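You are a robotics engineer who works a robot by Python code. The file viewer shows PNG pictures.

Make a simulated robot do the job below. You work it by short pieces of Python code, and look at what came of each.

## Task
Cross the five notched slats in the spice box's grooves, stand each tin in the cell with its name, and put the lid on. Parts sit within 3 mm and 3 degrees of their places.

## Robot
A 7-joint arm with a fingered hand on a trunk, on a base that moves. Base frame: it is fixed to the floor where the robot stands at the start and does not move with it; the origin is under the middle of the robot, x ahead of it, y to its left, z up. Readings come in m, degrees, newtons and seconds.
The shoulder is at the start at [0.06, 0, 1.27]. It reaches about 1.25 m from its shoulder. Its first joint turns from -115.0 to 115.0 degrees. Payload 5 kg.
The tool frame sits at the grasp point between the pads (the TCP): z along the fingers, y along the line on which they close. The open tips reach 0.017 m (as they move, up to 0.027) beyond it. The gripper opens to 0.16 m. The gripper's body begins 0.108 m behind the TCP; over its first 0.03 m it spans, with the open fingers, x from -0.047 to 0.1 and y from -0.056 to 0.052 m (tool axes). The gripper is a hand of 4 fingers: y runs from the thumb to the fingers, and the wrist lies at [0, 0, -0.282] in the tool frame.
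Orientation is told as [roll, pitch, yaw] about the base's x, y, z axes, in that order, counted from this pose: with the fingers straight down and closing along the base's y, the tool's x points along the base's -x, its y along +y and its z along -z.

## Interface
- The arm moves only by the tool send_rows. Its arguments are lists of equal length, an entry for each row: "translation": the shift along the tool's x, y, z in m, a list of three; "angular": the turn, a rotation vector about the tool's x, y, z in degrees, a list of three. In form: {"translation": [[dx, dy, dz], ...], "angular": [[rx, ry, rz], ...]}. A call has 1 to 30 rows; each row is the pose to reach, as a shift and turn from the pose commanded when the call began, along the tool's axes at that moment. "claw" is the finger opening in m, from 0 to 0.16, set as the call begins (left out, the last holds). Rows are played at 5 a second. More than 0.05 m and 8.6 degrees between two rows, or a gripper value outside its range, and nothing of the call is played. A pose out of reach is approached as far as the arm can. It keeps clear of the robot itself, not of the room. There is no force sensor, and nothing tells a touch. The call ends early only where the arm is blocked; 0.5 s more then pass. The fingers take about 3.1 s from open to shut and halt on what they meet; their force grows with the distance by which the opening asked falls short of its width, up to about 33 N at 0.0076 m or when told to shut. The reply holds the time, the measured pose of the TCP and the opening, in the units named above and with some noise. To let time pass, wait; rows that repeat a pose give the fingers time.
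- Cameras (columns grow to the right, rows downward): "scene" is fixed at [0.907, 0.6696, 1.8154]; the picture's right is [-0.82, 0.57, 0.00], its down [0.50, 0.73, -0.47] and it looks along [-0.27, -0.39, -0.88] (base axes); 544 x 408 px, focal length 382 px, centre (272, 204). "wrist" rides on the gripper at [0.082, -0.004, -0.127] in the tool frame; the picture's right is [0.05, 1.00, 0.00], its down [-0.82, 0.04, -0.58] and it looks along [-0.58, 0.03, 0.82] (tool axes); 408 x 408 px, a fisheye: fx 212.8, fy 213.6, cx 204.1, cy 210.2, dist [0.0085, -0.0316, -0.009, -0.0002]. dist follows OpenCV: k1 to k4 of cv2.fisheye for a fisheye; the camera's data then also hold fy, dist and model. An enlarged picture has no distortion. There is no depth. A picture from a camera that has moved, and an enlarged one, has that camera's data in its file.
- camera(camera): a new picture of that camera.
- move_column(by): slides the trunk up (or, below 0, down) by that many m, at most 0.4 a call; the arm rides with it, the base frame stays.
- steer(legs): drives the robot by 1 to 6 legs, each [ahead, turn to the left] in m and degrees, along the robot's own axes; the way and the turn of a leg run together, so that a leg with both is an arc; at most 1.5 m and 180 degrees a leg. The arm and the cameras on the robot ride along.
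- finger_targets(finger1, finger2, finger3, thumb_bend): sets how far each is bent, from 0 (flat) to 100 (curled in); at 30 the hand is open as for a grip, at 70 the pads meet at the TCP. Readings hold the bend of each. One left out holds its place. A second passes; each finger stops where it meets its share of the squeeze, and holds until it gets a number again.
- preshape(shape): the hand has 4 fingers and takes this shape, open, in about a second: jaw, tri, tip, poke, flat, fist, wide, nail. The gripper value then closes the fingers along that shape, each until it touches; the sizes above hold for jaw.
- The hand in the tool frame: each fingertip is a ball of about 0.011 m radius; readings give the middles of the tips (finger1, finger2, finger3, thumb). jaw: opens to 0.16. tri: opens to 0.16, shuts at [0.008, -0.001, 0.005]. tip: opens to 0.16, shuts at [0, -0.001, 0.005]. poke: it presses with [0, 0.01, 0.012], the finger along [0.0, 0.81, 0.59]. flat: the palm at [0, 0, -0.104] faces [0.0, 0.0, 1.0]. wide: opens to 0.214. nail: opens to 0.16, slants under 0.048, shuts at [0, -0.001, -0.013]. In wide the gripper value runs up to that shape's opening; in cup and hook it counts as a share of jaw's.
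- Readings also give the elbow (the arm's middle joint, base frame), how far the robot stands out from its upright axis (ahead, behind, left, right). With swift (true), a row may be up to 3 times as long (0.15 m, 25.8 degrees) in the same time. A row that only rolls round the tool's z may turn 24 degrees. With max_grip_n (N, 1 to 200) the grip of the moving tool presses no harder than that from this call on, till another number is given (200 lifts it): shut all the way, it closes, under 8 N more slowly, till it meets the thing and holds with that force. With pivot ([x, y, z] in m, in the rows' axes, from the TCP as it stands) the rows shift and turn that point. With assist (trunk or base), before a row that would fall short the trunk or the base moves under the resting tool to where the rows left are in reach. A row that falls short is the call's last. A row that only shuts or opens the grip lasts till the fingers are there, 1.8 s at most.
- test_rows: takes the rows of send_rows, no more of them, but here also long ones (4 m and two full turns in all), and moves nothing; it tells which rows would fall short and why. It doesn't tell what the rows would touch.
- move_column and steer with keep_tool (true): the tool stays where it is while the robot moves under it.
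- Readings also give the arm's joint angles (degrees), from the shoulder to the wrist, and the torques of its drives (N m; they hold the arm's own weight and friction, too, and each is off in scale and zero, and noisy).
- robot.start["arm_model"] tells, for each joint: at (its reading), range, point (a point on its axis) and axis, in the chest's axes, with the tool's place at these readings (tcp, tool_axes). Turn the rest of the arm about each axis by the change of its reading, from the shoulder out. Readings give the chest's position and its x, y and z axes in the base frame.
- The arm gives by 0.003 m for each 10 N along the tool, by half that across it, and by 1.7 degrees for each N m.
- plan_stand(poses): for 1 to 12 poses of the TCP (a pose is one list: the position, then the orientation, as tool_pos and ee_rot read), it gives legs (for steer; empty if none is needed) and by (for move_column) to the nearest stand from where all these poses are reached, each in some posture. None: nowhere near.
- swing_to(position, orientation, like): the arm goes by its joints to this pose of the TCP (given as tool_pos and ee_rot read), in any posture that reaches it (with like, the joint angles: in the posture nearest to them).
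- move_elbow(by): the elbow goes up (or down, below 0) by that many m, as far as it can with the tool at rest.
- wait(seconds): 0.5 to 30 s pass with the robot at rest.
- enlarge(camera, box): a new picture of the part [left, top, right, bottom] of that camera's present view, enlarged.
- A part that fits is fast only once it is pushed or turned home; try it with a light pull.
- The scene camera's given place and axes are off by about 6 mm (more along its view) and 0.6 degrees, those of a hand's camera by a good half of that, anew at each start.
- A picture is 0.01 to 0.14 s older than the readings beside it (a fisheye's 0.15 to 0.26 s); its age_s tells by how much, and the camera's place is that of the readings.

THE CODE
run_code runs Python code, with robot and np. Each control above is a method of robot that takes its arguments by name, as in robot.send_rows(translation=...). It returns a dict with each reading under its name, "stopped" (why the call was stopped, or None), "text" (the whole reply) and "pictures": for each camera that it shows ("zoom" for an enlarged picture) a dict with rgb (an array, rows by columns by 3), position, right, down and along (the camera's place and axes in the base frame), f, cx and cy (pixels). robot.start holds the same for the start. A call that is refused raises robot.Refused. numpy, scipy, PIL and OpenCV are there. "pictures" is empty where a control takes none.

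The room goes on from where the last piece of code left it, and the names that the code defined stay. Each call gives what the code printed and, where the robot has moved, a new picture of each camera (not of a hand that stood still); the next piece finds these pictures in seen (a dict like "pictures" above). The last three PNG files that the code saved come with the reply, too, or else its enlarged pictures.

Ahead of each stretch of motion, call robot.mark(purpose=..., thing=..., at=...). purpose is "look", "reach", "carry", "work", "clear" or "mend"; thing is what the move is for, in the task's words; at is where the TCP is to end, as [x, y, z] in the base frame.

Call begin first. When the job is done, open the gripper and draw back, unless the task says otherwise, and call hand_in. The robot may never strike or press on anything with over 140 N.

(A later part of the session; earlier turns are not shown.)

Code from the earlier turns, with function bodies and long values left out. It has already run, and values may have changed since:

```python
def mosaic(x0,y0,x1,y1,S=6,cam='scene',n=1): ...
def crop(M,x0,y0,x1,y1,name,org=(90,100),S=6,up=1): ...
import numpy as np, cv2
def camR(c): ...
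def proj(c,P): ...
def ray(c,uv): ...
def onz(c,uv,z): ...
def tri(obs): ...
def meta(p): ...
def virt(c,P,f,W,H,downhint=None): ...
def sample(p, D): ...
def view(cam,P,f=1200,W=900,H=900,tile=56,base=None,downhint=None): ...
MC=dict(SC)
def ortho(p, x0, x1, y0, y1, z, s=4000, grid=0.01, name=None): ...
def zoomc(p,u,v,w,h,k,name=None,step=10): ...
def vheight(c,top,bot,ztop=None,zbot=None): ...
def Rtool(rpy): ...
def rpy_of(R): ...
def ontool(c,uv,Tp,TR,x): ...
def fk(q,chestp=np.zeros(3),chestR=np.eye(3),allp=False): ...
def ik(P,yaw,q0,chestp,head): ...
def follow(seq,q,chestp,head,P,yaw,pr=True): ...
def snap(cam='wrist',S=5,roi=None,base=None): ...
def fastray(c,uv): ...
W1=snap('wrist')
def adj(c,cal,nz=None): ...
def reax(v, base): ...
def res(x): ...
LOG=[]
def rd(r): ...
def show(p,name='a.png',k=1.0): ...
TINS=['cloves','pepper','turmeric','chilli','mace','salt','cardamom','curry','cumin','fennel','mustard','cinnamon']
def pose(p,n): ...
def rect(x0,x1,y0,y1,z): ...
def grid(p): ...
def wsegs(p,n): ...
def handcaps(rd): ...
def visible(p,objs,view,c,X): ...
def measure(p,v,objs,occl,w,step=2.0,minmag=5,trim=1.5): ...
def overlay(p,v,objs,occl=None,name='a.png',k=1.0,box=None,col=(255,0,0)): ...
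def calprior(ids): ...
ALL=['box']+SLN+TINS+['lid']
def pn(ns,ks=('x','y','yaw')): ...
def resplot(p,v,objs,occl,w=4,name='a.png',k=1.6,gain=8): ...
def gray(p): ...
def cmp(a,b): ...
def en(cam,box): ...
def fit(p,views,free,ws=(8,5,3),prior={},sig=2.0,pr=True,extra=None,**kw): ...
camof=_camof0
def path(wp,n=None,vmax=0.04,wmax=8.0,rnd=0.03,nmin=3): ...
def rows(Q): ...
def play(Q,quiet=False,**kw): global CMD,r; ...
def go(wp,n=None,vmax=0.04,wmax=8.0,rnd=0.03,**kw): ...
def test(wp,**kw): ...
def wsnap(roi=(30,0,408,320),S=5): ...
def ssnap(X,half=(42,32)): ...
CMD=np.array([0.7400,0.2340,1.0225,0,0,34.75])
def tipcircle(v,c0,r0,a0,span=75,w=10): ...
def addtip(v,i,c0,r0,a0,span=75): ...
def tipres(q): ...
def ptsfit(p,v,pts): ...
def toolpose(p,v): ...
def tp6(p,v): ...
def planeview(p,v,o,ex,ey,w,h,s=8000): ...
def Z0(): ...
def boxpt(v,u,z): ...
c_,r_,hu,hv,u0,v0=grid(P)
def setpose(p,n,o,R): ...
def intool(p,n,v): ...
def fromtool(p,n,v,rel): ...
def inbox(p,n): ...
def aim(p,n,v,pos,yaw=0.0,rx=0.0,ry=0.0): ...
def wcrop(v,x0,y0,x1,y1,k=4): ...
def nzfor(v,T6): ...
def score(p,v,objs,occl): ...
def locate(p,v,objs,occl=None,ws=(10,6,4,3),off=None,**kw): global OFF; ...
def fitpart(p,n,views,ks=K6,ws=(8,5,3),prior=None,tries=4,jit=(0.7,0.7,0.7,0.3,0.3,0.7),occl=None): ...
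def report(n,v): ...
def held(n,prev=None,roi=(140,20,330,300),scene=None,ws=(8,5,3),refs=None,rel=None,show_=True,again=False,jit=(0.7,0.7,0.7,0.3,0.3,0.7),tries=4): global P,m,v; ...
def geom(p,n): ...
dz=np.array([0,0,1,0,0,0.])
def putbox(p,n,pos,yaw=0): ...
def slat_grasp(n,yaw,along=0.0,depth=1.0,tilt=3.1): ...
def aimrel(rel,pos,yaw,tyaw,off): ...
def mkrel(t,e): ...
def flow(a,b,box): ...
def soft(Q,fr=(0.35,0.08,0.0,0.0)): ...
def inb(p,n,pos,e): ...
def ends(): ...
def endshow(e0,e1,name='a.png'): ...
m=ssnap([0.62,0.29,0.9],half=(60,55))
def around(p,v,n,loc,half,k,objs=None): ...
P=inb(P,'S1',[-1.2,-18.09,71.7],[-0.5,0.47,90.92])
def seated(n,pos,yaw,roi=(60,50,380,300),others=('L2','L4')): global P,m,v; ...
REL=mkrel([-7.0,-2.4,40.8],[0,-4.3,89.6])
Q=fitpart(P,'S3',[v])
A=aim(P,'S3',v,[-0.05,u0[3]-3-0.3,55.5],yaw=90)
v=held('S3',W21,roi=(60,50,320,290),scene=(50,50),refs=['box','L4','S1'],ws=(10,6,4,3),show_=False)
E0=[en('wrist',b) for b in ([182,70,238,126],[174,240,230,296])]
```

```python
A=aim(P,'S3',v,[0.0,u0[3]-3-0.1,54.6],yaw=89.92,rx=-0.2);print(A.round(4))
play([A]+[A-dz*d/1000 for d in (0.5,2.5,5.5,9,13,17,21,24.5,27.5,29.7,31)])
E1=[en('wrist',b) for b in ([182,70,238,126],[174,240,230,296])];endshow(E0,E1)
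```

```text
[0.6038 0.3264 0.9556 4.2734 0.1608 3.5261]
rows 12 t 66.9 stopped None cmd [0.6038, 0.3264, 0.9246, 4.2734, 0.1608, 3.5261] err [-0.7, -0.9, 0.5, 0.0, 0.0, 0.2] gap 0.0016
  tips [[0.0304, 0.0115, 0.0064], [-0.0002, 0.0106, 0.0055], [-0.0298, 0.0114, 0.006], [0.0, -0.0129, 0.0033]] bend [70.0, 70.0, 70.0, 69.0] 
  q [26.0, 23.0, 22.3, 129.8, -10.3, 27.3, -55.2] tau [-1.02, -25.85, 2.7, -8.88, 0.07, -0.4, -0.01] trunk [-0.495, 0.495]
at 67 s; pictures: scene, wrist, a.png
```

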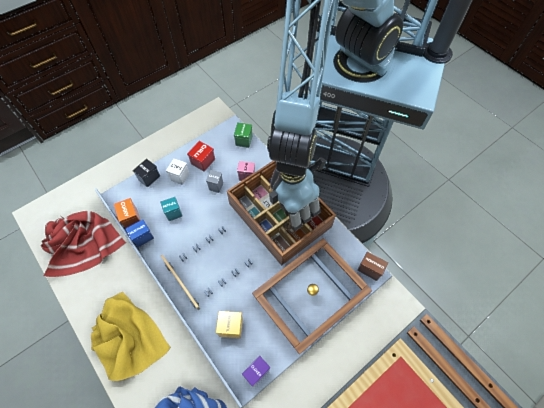

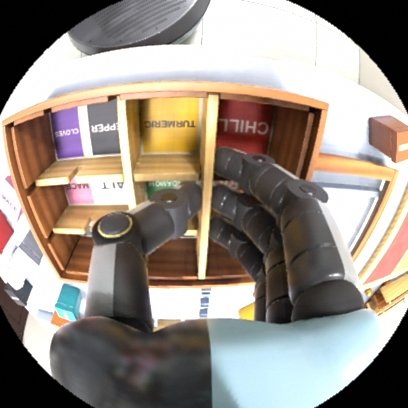

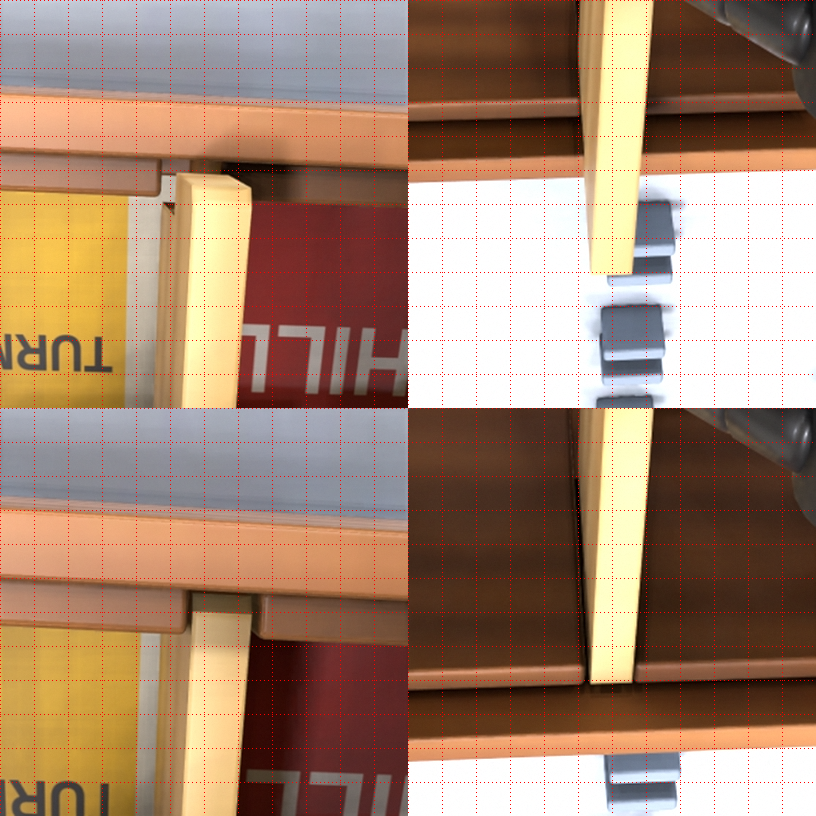

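```python
robot.mark(purpose='clear',thing='second short notched slat',at=[0.604,0.326,0.97])
play([CMD],claw=0.0105,quiet=True)
```

```text
rows 1 t 68.2 stopped None cmd [0.6038, 0.3264, 0.9246, 4.2734, 0.1608, 3.5261] err [-0.7, -0.8, 0.7, 0.0, -0.1, 0.2] gap 0.0101
at 68 s; pictures: scene, wrist
```

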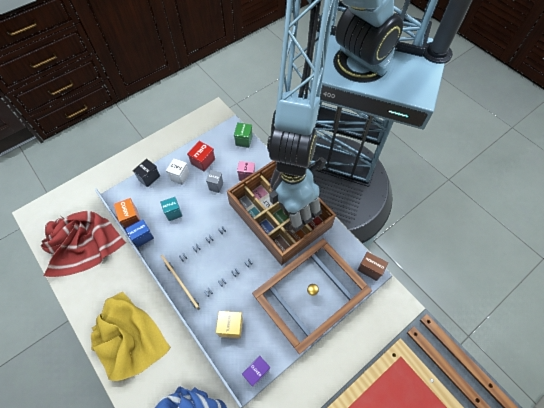

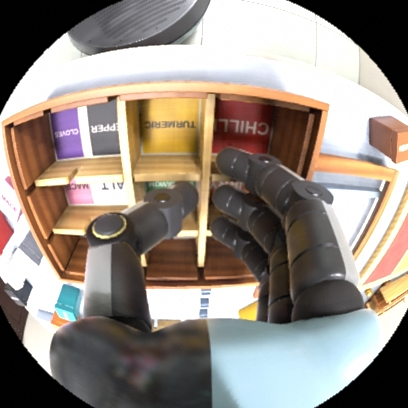

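```python
seated('S3',[0,u0[3]-3,8],90,roi=(60,60,340,300),others=('L4','S1'))
```

```text
W23 noise [0.12, -0.0, -0.02, -0.31, -1.75, -0.3] sd [0.04, 0.03, 0.02, 0.03, 0.05, 0.06] [('box', 489, 0.39), ('L4', 138, 1.24), ('S1', 57, 0.34)] off [-2.   -2.92 -0.22  0.1  -0.1   0.15]
S3 x=609.30(0.67) y=324.87(0.13) z=7.86(0.76) yaw=94.42(0.08) rx=0.06(0.77) ry=-0.10(0.13) [('W23', 117, 0.27), ('M23', 36, 0.14)]
(array([ 0.15419788, 43.96821967,  7.85614184]), array([ 0.06032305, -0.09883969, 90.29441974]))
box.x=612.27(0.05) box.y=281.02(0.06) box.yaw=4.10(0.04)
at 68 s; pictures: a.png, b.png
```

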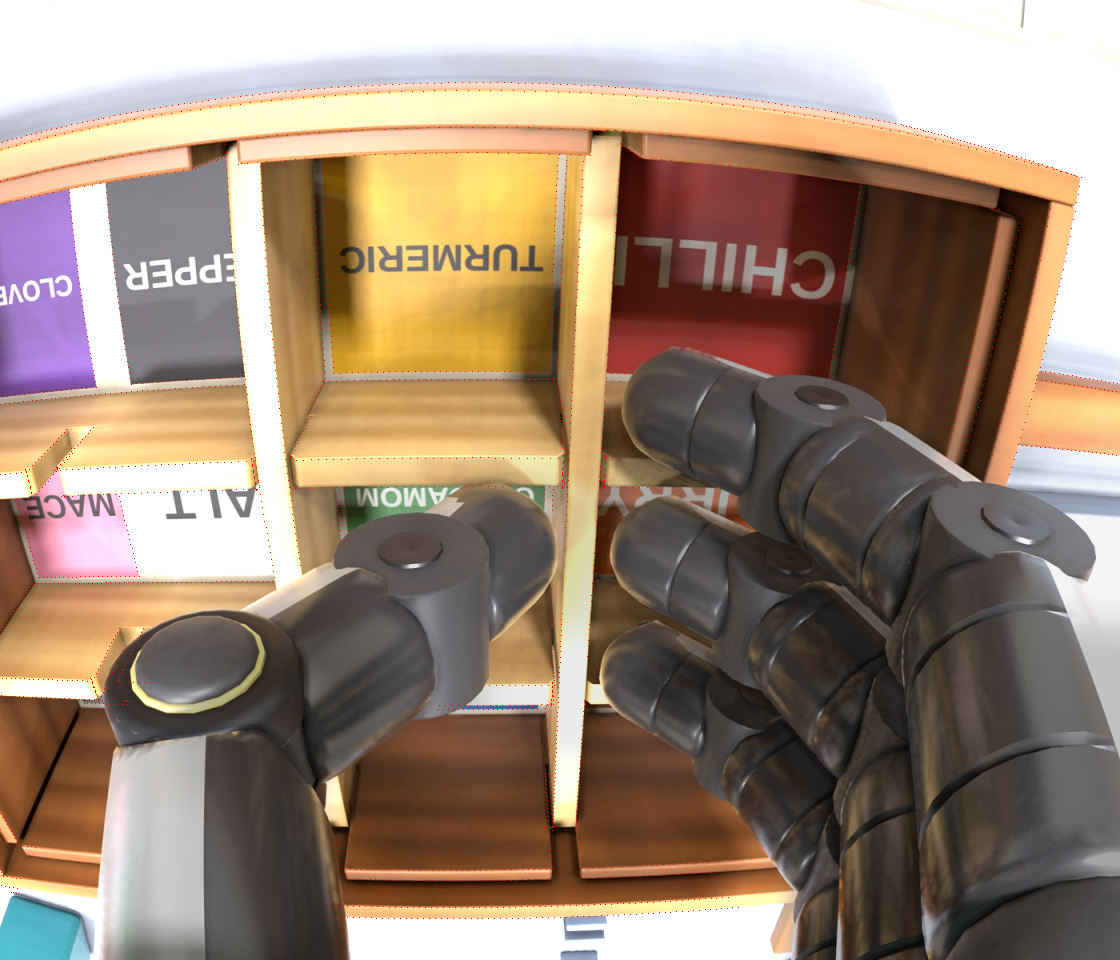

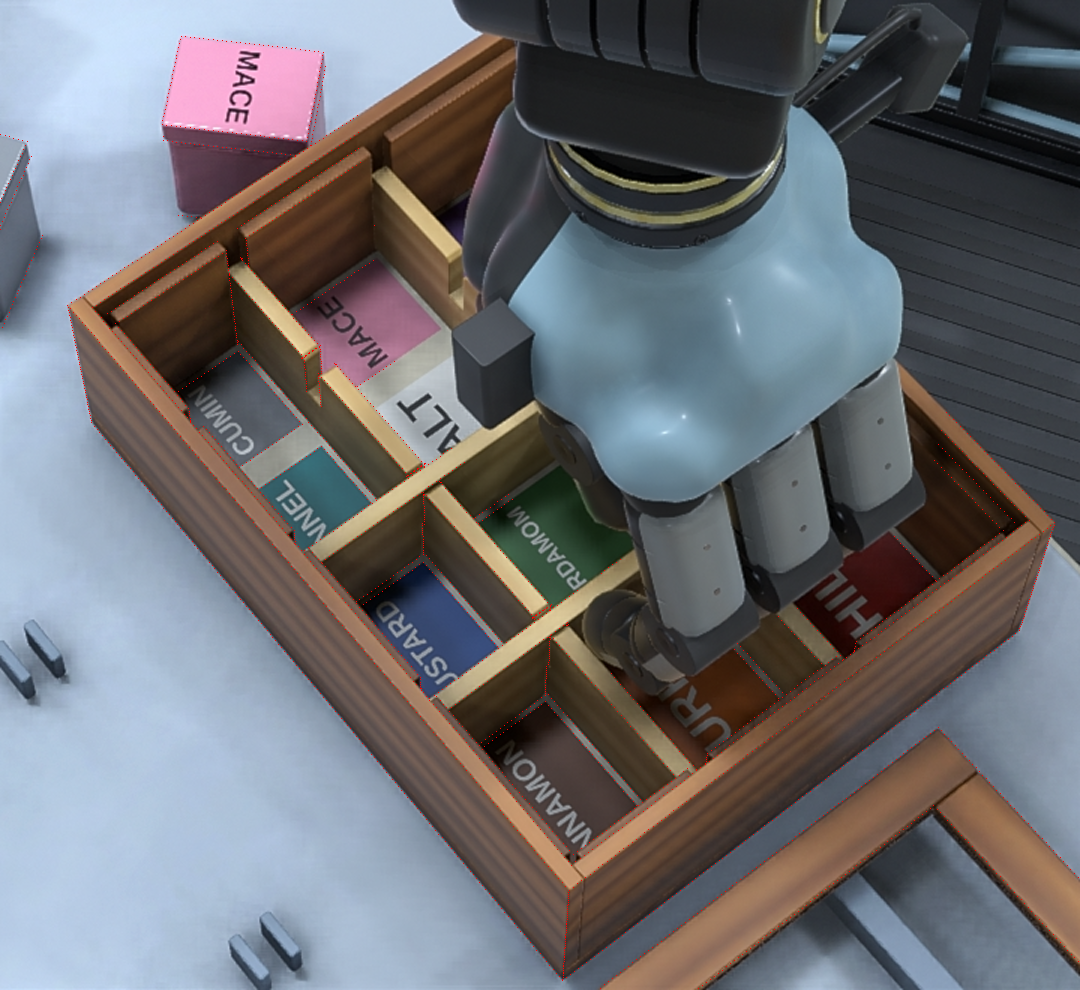

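```python
show(np.hstack([np.array(zoomc(MC,70,570,140,140,5)),np.array(zoomc(W1,230,760,140,140,5))]),'a.png')
show(np.hstack([np.array(zoomc(MC,880,1780,140,136,5)),np.array(zoomc(W1,1290,1320,140,136,5))]),'b.png')
```

```text
at 68 s; pictures: a.png, b.png
```

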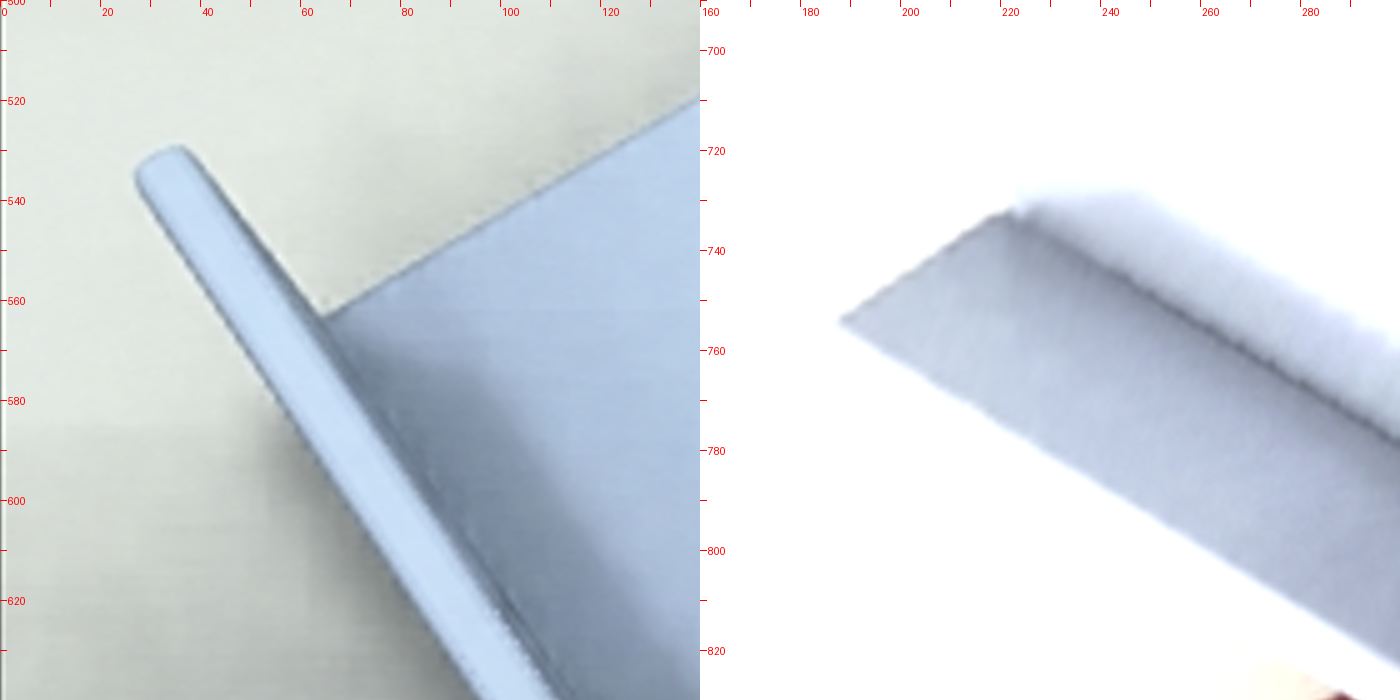

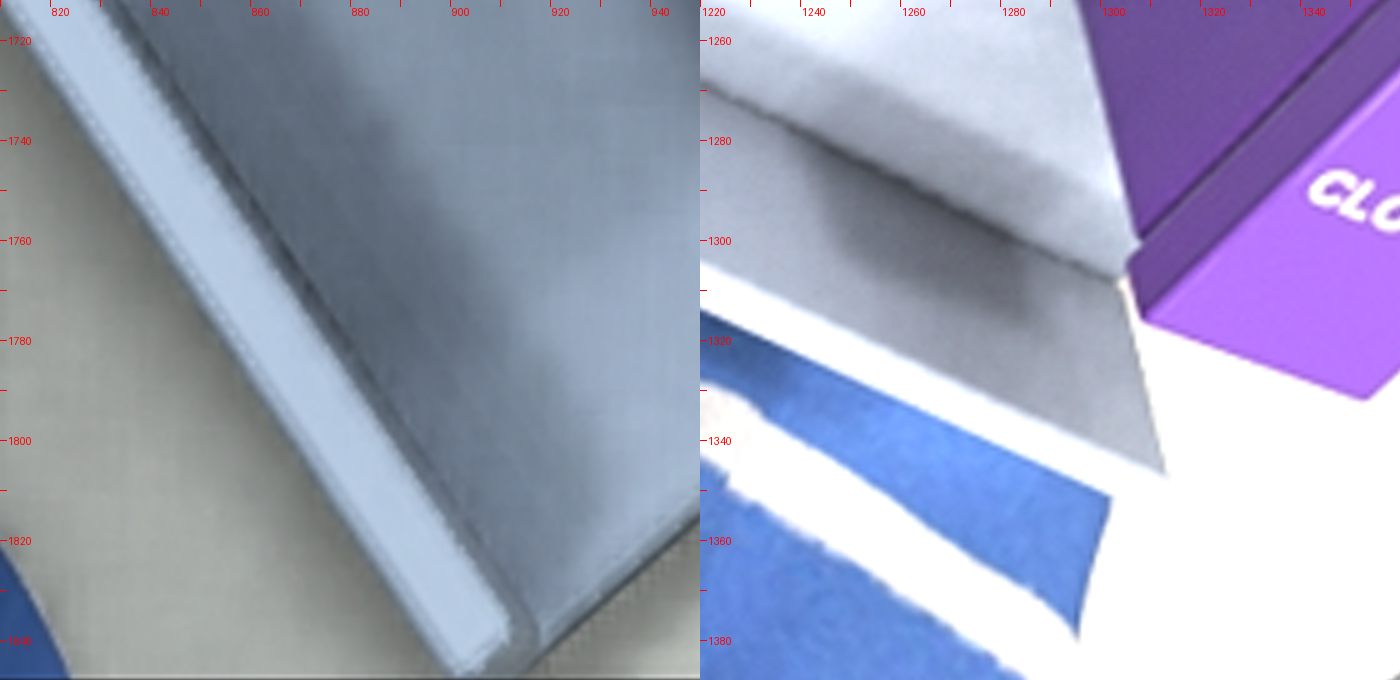

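```python
cM=camof(P,MC);c1=camof(P,W1);ob,Rb=pose(P,'box')
LIP=[]
for a,b in [((37,528.5),(187,754)),((913,1838),(1313.5,1347.5))]:
    X,e=tri([(cM,a),(c1,b)]);LIP.append(X*1000);print(X.round(4),e,(Rb.T@(X*1000-ob)).round(1))
for n in ['S5']+TINS+['lid']:print(n,inbox(P,n)[0].round(1),inbox(P,n)[1].round(1)[2],round(P.get(n+'.a',0),1),round(P.get(n+'.b',0),1))
```

```text
[ 1.0012 -0.0692  0.8917] [0.0008, 0.0008] [ 362.7 -377.3   31.1]
[0.9517 0.6243 0.8916] [0.0002, 0.0002] [363.2 318.   30.9]
S5 [321.8  -0.1   0. ] -0.0 0 0
cloves [297.5 282.8   0. ] -174.2 54.6 34.7
pepper [ 224.9 -334.7    0. ] 12.6 54.6 42.6
turmeric [284.9 162.8   0. ] -42.4 54.6 50.6
chilli [  67.6 -286.2    0. ] 108.5 54.6 58.6
mace [  -3.6 -159.     0. ] 133.9 46.6 34.7
salt [ 151.9 -282.4    0. ] 29.4 46.6 42.6
cardamom [ -76.4 -272.7    0. ] -49.5 46.6 50.6
curry [ 331.4 -250.4    0. ] 166.4 46.6 58.6
cumin [  86.8 -188.2    0. ] -145.8 38.8 34.7
fennel [ 230.3 -188.3    0. ] -105.1 38.8 42.6
mustard [ 334.3 -176.8    0. ] -94.6 38.8 50.6
cinnamon [-82.2 270.7   0. ] 20.4 38.8 58.6
lid [ 79.6 224.2  20.2] 90.0 181.0 236.8
at 68 s; pictures: none, as the robot has not moved
```

```python
G=slat_grasp('S5',-85.9,along=7,depth=0.6,tilt=3.3)-np.array([-0.0023,-0.0003,-0.0002,0.1,0,-0.1]);print(G.round(4))
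robot.mark(purpose='reach',thing='third short notched slat',at=G[:3].tolist())
up=CMD.copy();up[2]=0.975;ab=G.copy();ab[2]=0.962
Q_=path([up,ab,G+dz*0.008],vmax=0.035,wmax=8.4,rnd=[0.022,0.025]);Q_=np.vstack([Q_,G+dz*0.003,G+dz*0.0005,G]);print(Q_[[0,1,2,3,4,5,6,-8,-7,-6,-5,-4]].round(3))
play(Q_)
```

```text
[  0.9348   0.3113   0.9018   3.2      0.     -85.8   ]
[[  0.604   0.326   0.93    4.273   0.161   3.526]
 [  0.604   0.326   0.948   4.273   0.161   3.526]
 [  0.615   0.326   0.973   4.239   0.156   0.629]
 [  0.646   0.325   0.973   4.138   0.141  -7.748]
 [  0.677   0.323   0.972   4.037   0.125 -16.126]
 [  0.708   0.322   0.971   3.937   0.11  -24.504]
 [  0.739   0.32    0.97    3.836   0.095 -32.881]
 [  0.894   0.313   0.964   3.333   0.02  -74.77 ]
 [  0.925   0.312   0.959   3.232   0.005 -83.14 ]
 [  0.935   0.311   0.933   3.2     0.    -85.8  ]
 [  0.935   0.311   0.916   3.2     0.    -85.8  ]
 [  0.935   0.311   0.91    3.2     0.    -85.8  ]]
rows 19 t 72.4 stopped None cmd [0.9348, 0.3113, 0.9018, 3.2, 0.0, -85.8] err [-0.8, -0.1, -0.4, -0.2, 0.0, 0.1] gap 0.0102
  tips [[0.0296, 0.0157, 0.0075], [-0.0005, 0.0155, 0.0071], [-0.0296, 0.0143, 0.0063], [-0.0004, -0.0179, 0.0033]] bend [67.0, 67.0, 68.0, 67.0] 
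  q [15.7, 47.2, -2.4, 83.1, 1.4, 46.7, 12.2] tau [-0.7, -43.41, -0.34, -13.84, 0.0, -0.35, -0.02] trunk [-0.495, 0.495]
at 72 s; pictures: scene, wrist
```

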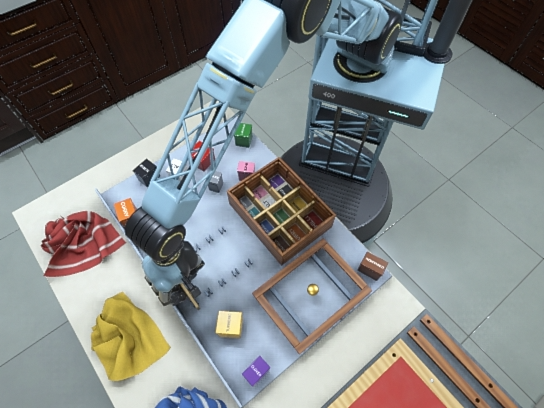

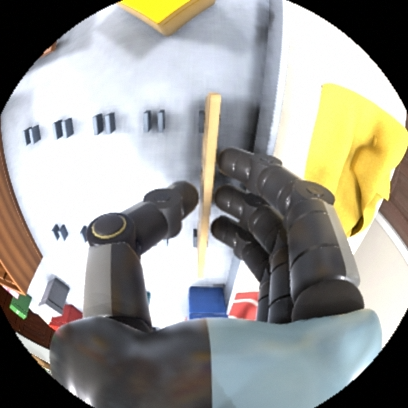

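```python
play([CMD],claw=0.0,max_grip_n=12,quiet=True)
REL=mkrel([-7.6,-2.4,40.6],[0,-4.3,89.4]);OFF=np.array([-0.0019,-0.0021,0,0,0.1,0.1])
A=aimrel(REL,[0,u0[1]-3,71],90,4,OFF);print(A.round(4))
robot.mark(purpose='carry',thing='third short notched slat',at=(A[:3]-[0,0,0.047]).tolist())
up=CMD.copy();up[2]=0.995;ab=A.copy();ab[2]=0.995
Q_=soft(path([up,ab,A],vmax=0.035,wmax=8.4,rnd=[0.022,0.008]))
play(Q_)
```

```text
rows 1 t 73.7 stopped None cmd [0.9348, 0.3113, 0.9018, 3.2, 0.0, -85.8] err [-0.6, -0.1, -0.8, -0.2, 0.0, 0.1] gap 0.0013
[ 0.6116  0.2144  0.9724  4.2998 -0.055   3.4224]
rows 20 t 77.8 stopped None cmd [0.6116, 0.2144, 0.9724, 4.2998, -0.055, 3.4224] err [-0.3, 0.7, -0.6, 0.0, 0.4, -0.0] gap 0.0013
  tips [[0.03, 0.0108, 0.0065], [0.0003, 0.0113, 0.0071], [-0.0295, 0.0112, 0.006], [-0.0005, -0.0138, 0.0046]] bend [70.0, 70.0, 70.0, 69.0] 
  q [39.3, 14.6, 21.7, 133.0, -2.2, 32.7, -75.0] tau [-0.33, -21.83, 1.38, -10.39, 0.15, -0.3, 0.0] trunk [-0.495, 0.495]
at 78 s; pictures: scene, wrist
```

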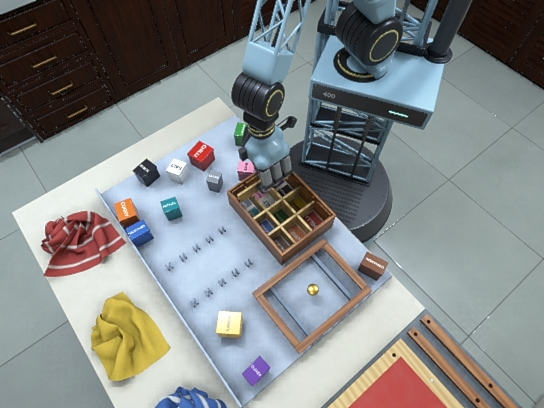

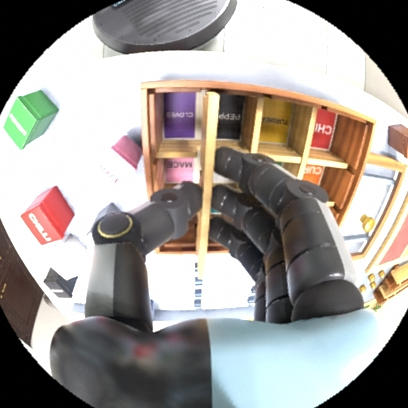

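```python
v=held('S5',rel=REL,roi=(100,40,380,290),scene=(55,55),refs=['box','L4','S1','S3'],ws=(12,8,5,3),jit=(1,1,0.7,0.3,0.3,1.0))
Q=fitpart(P,'S5',[v]);print(inbox(Q,'S5'))
```

```text
W24 noise [0.0, -0.0, 0.0, -0.34, -2.14, -0.3] sd [0.04, 0.05, 0.02, 0.06, 0.07, 0.11] [('box', 673, 0.42), ('L4', 136, 0.31), ('S1', 42, 0.27), ('S3', 47, 0.33)] off [-1.18 -1.47 -0.3   0.02  0.34  0.  ]
S5 x=618.44(0.22) y=213.97(0.06) z=71.51(0.41) yaw=93.82(0.04) rx=0.13(0.33) ry=0.18(0.10) [('W24', 185, 0.2), ('M24', 100, 0.35)]
in box [1.3, -67.3, 71.51] [0.13, 0.18, 89.7]
in tool [-8.3, -2.45, 39.74] [-0.13, -4.5, 89.6]
S5 x=618.36(0.31) y=213.98(0.08) z=71.08(0.88) yaw=93.83(0.05) rx=0.27(0.44) ry=0.21(0.12) [('W24', 183, 0.18)]
(array([  1.22580828, -67.2799065 ,  71.07955246]), array([ 0.26894884,  0.21479636, 89.71180244]))
at 78 s; pictures: a.png, b.png
```

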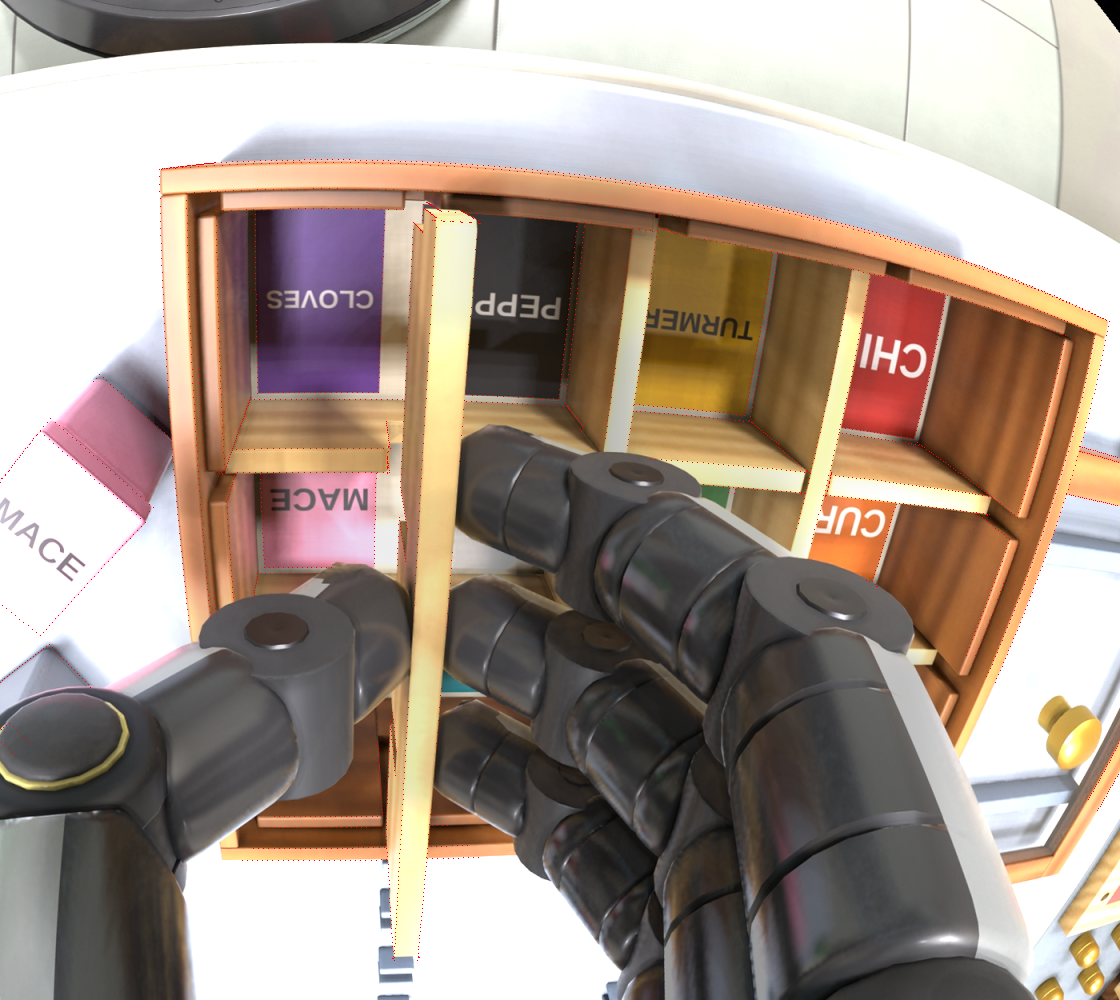

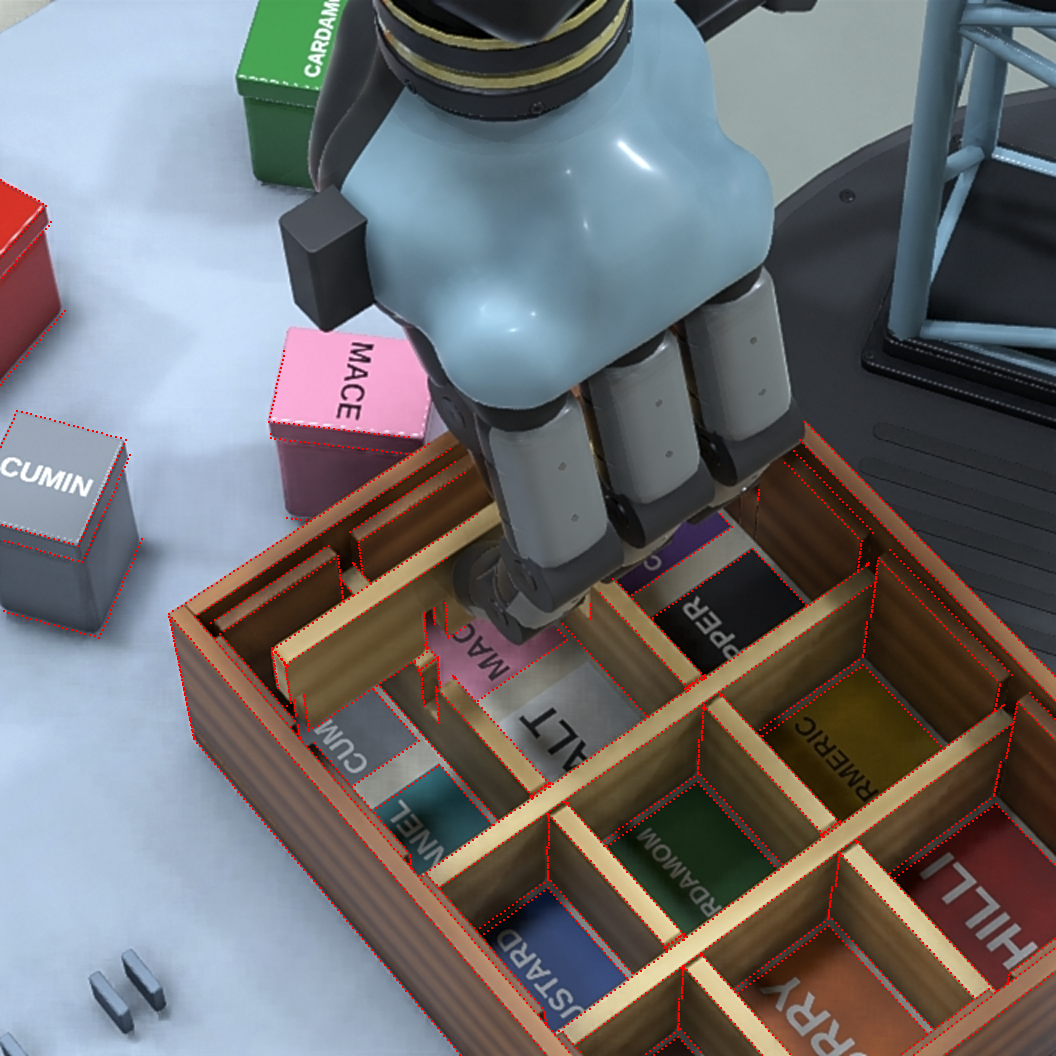

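```python
A=aim(P,'S5',v,[-0.2,u0[1]-3-0.2,55.8],yaw=90);print(A.round(4))
play(soft([A+dz*0.014,A+dz*0.0115,A+dz*0.008,A+dz*0.004,A]),quiet=True)
```

```text
[ 0.61    0.2135  0.9566  4.4783 -0.1816  3.7203]
rows 8 t 79.6 stopped None cmd [0.61, 0.2135, 0.9566, 4.4783, -0.1816, 3.7203] err [-0.0, -0.9, -1.1, 0.1, 0.1, 0.2] gap 0.0013
at 80 s; pictures: scene, wrist
```

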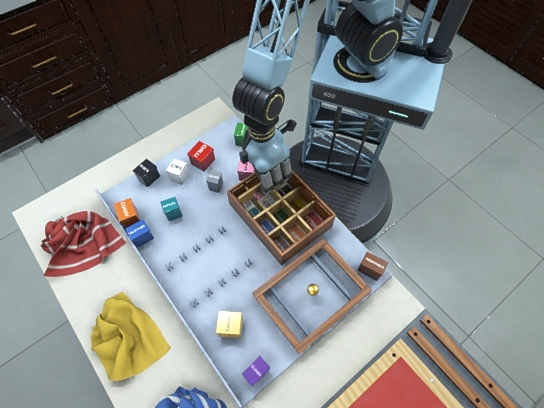

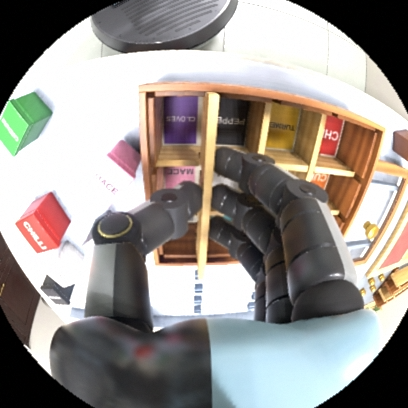

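```python
v=held('S5',W24,roi=(110,50,370,290),scene=(50,50),refs=['box','L4','S1','S3'],ws=(10,6,4,3),show_=False)
E0=[en('wrist',b) for b in ([182,70,238,126],[174,240,230,296])];show(np.hstack([e['rgb'] for e in E0]))
for n in ('L2','L4'):print(inbox(fitpart(P,n,[v,m],ks=('x','y','yaw'),tries=1),n))
```

```text
W25 noise [0.01, 0.11, -0.04, -0.89, -3.01, -0.8] sd [0.04, 0.04, 0.02, 0.05, 0.05, 0.09] [('box', 580, 0.38), ('L4', 124, 0.42), ('S1', 37, 0.42), ('S3', 42, 0.28)] off [-1.71 -2.41 -0.57  0.22  0.15  0.18]
S5 x=616.58(0.21) y=212.48(0.07) z=54.88(0.40) yaw=94.31(0.04) rx=-0.13(0.32) ry=-0.12(0.10) [('W25', 179, 0.2), ('M25', 97, 0.23)]
in box [-0.66, -68.65, 54.88] [-0.13, -0.12, 90.19]
in tool [-8.31, -2.47, 40.43] [-0.06, -4.58, 89.58]
L2 x=647.90(0.09) y=284.24(0.32) yaw=4.15(0.10) [('M25', 186, 0.1)]
(array([35.73431762,  0.67606271,  8.02      ]), array([-0.       ,  0.03     ,  0.0250721]))
L4 x=592.26(0.04) y=279.88(0.11) yaw=4.11(0.03) [('W25', 170, 0.44), ('M25', 176, 0.12)]
(array([-20.07475586,   0.32569972,   8.02      ]), array([ 0.        , -0.1       , -0.00987696]))
at 80 s; pictures: a.png
```

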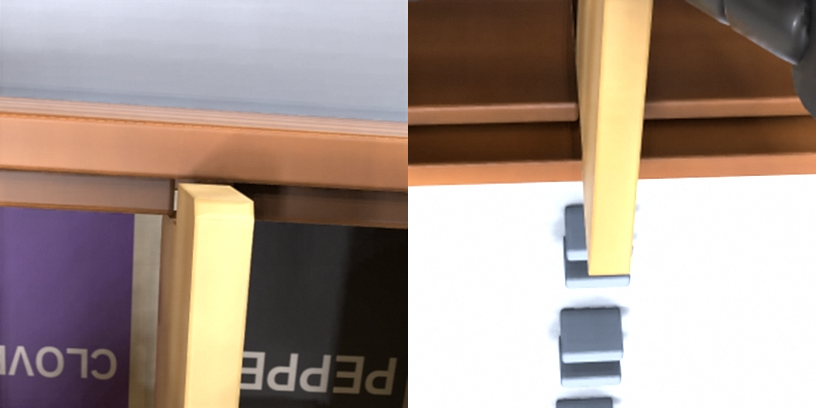

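```python
A=aim(P,'S5',v,[-0.05,u0[1]-3+0.15,54.8],yaw=90.02);print(A.round(4))
play([A]+[A-dz*d/1000 for d in (0.3,1.8,4.5,8,12,16,20,23.5,26.5,29,30.3)])
E1=[en('wrist',b) for b in ([182,70,238,126],[174,240,230,296])];endshow(E0,E1)
```

```text
[ 0.6106  0.2147  0.9566  4.3559 -0.0532  3.5497]
rows 12 t 82.2 stopped None cmd [0.6106, 0.2147, 0.9263, 4.3559, -0.0532, 3.5497] err [-0.8, -1.2, 0.7, 0.2, 0.1, 0.4] gap 0.0002
  tips [[0.0301, 0.0091, 0.0069], [0.0003, 0.0113, 0.0071], [-0.0295, 0.0112, 0.006], [0.0006, -0.0142, 0.004]] bend [70.0, 70.0, 70.0, 70.0] 
  q [37.7, 19.7, 19.9, 134.6, -4.8, 25.9, -73.6] tau [-0.94, -24.46, 1.79, -9.24, 0.04, -0.56, -0.01] trunk [-0.495, 0.495]
at 82 s; pictures: scene, wrist, a.png
```

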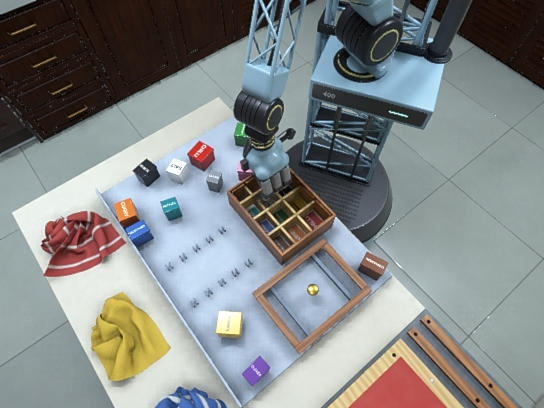

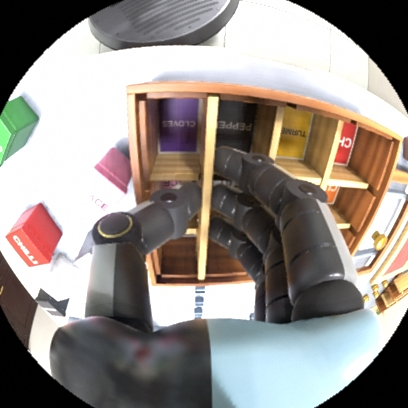

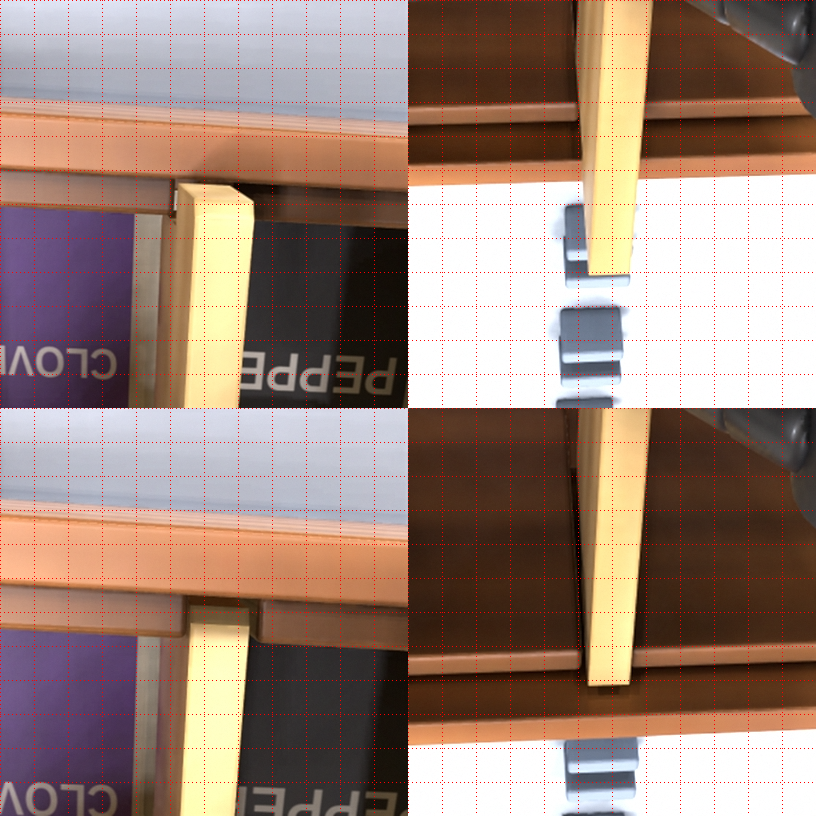

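```python
robot.mark(purpose='clear',thing='third short notched slat',at=[0.611,0.215,0.98])
play([CMD],claw=0.0095,quiet=True)
```

```text
rows 1 t 83.6 stopped None cmd [0.6106, 0.2147, 0.9263, 4.3559, -0.0532, 3.5497] err [-0.5, -1.3, 1.1, 0.2, -0.0, 0.4] gap 0.0086
at 84 s; pictures: scene, wrist
```

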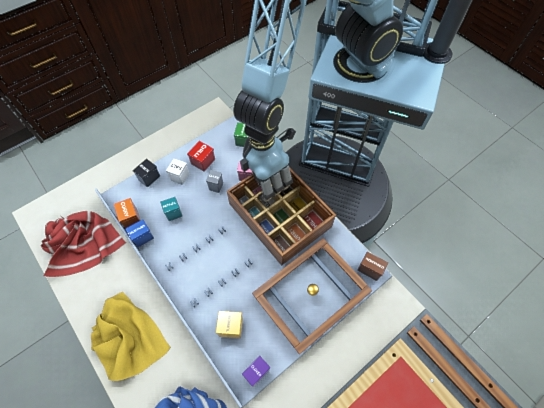

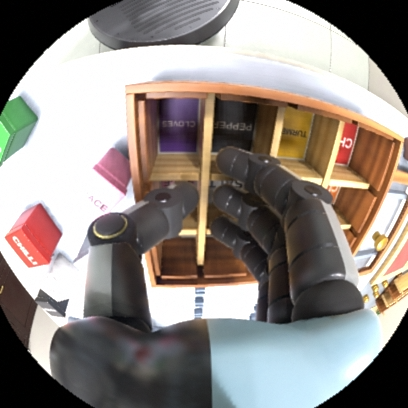

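```python
P=inb(P,'L4',[-20.07,0.33,8.02],[0,-0.1,-0.01]);P=inb(P,'L2',[35.73,0.6,8.02],[0,0.03,0])
seated('S5',[0,u0[1]-3,8],90,roi=(100,60,370,300),others=('L4','S1'))
```

```text
W26 noise [0.08, 0.03, 0.0, 0.19, -1.03, 0.03] sd [0.04, 0.04, 0.02, 0.03, 0.04, 0.08] [('box', 526, 0.43), ('L4', 117, 0.61), ('S1', 28, 0.43)] off [-0.98 -2.26 -0.06  0.34 -0.02  0.35]
S5 x=616.67(0.93) y=213.58(0.17) z=8.06(0.87) yaw=94.46(0.09) rx=-0.02(0.87) ry=-0.14(0.15) [('W26', 112, 0.21), ('M26', 30, 0.19)]
(array([ -0.49197146, -67.55967219,   8.06244331]), array([-0.02346382, -0.13829532, 90.33633071]))
box.x=612.28(0.05) box.y=280.98(0.06) box.yaw=4.11(0.03)
at 84 s; pictures: a.png, b.png
```

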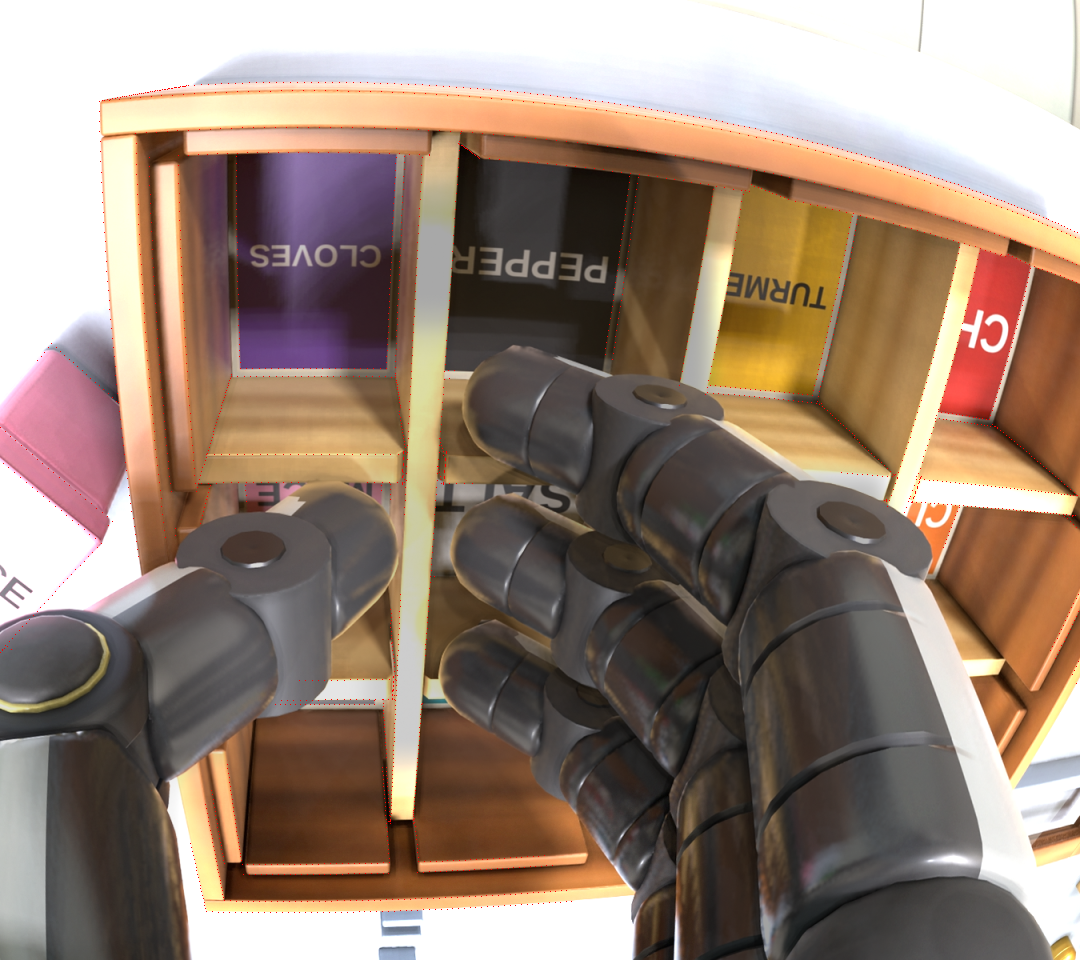

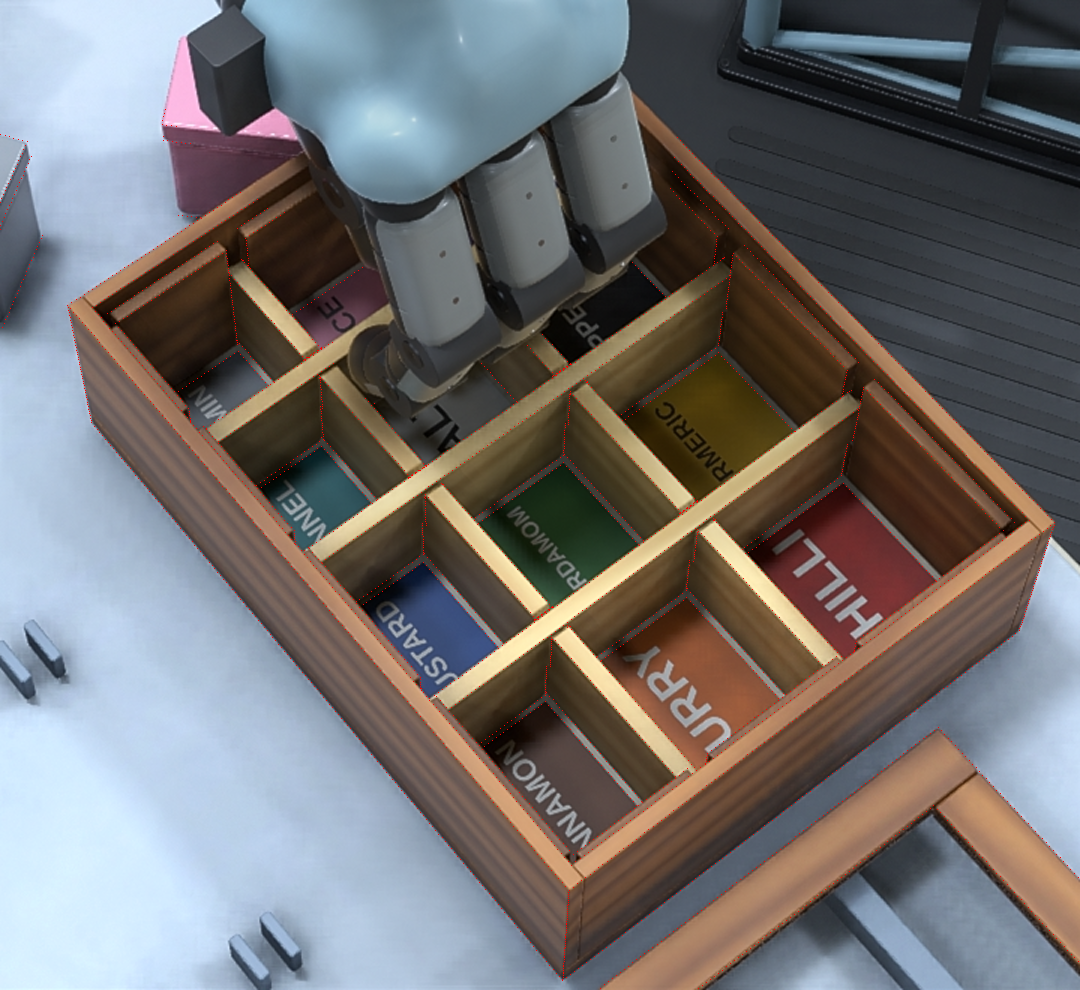

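```python
robot.mark(purpose='reach',thing='cardamom tin',at=[0.5557,0.0035,0.921])
go([np.r_[CMD[:2],0.982,CMD[3:]]],vmax=0.03,quiet=True)
r=robot.preshape(shape='tip');LOG.append(rd(r));print(r['text'])
```

```text
rows 4 t 84.7 stopped None cmd [0.6106, 0.2147, 0.982, 4.3559, -0.0532, 3.5497] err [-0.3, -1.3, 0.0, -0.3, -0.0, -0.1] gap 0.0086
clock: 85.6
tool_pos: [0.6104, 0.2135, 0.9816]
ee_rot: [4.1, 0.0, 3.4]
finger_gap: 0.1601
shape: tip
bend: [5.0, 30.0, 5.0, 31.0]
fingertips: [[0.0301, 0.1212, -0.0124], [0.0006, 0.0889, 0.0072], [-0.0296, 0.1203, -0.0105], [0.0001, -0.0883, 0.0059]]
joint angles: [39.7, 13.4, 22.0, 133.0, -1.5, 33.7, -75.7]
joint torques: [-0.81, -21.15, 1.6, -10.55, 0.05, -0.36, -0.03]
elbow: [0.3368, 0.0775, 1.6157]
trunk travel left (down, up): [-0.495, 0.495]
robot x, y, heading: [0.1297, 0.0385, 34.7]
stands out: [0.596, 0.31, 0.35, 0.35]
chest position: [0.1307, 0.0399, 1.1393]
chest axes: [[0.8202, 0.5721, 0.0], [-0.5721, 0.8202, 0.0], [0.0, 0.0, 1.0]]
at 86 s; pictures: scene, wrist
```

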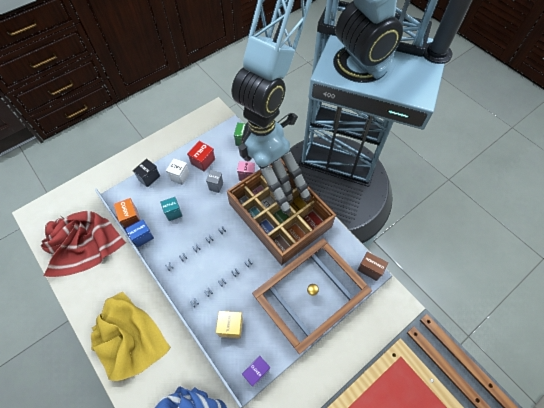

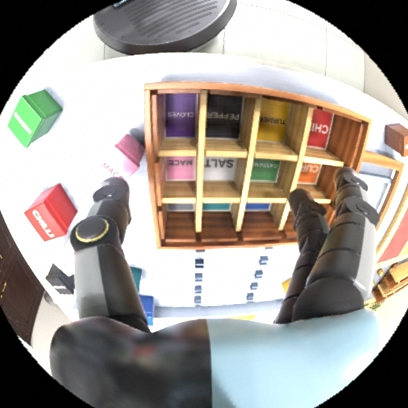

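```python
n='cardamom';o,R=pose(P,n)
Hv=np.array([o[0]/1000+0.0012,o[1]/1000+0.001,0.950,0,0,P[n+'.yaw']+90])
ab=Hv.copy();ab[2]=0.98
Q_=soft(path([ab,Hv],vmax=0.035,rnd=0.04),fr=(0.3,0.05,0));print(len(Q_))
play(Q_,claw=0.058)
```

```text
12
rows 12 t 88.4 stopped None cmd [0.5569, 0.0045, 0.95, 0.0, 0.0, 44.6563] err [0.5, -1.0, 0.8, 0.0, 0.0, -0.1] gap 0.0584
  tips [[0.0297, 0.1219, -0.0132], [0.0002, 0.0395, 0.0063], [-0.0298, 0.1233, -0.0154], [0.0, -0.0418, 0.0038]] bend [3.0, 56.0, 2.0, 55.0] 
  q [62.7, 11.3, 18.4, 142.1, -7.8, 27.5, -137.4] tau [-0.95, -18.4, 0.94, -8.89, -0.03, -0.21, -0.01] trunk [-0.495, 0.495]
at 89 s; pictures: scene, wrist
```

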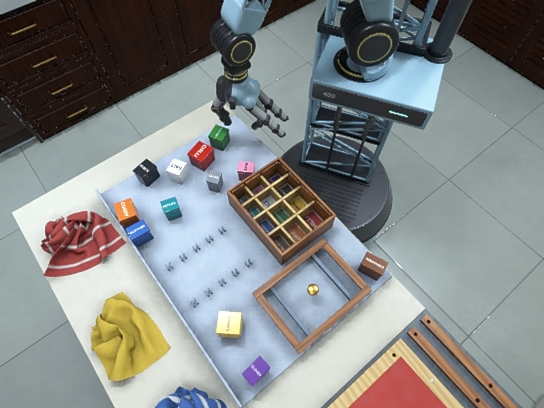

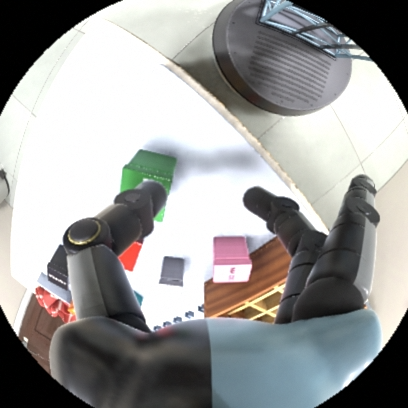

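```python
v=wsnap(roi=(50,100,408,320));m=ssnap(CMD[:3]+[0,0,0.02],half=(42,40));OFF=np.array([-0.0012,-0.001,0,0,0,0])
P=locate(P,v,['cardamom','mace','chilli','salt','cumin','box']);report('cardamom',v)
overlay(P,v,ALL,name='a.png',k=0.85);overlay(P,m,ALL,name='b.png',k=2);
```

```text
W27 noise [-0.0, 0.04, -0.02, 1.39, -1.61, 1.17] sd [0.08, 0.08, 0.07, 0.25, 0.19, 0.3] [('cardamom', 5, 1.39), ('mace', 102, 0.58), ('chilli', 49, 0.39), ('cumin', 63, 0.5), ('box', 81, 0.27)] off [ 1.47 -1.86  0.55  0.1   0.19 -0.13]
in box [-76.4, -272.73, 0.0] [0.0, 0.0, -49.46]
in tool [1.0, 2.33, 89.87] [0.19, 0.1, -90.13]
at 89 s; pictures: a.png, b.png
```

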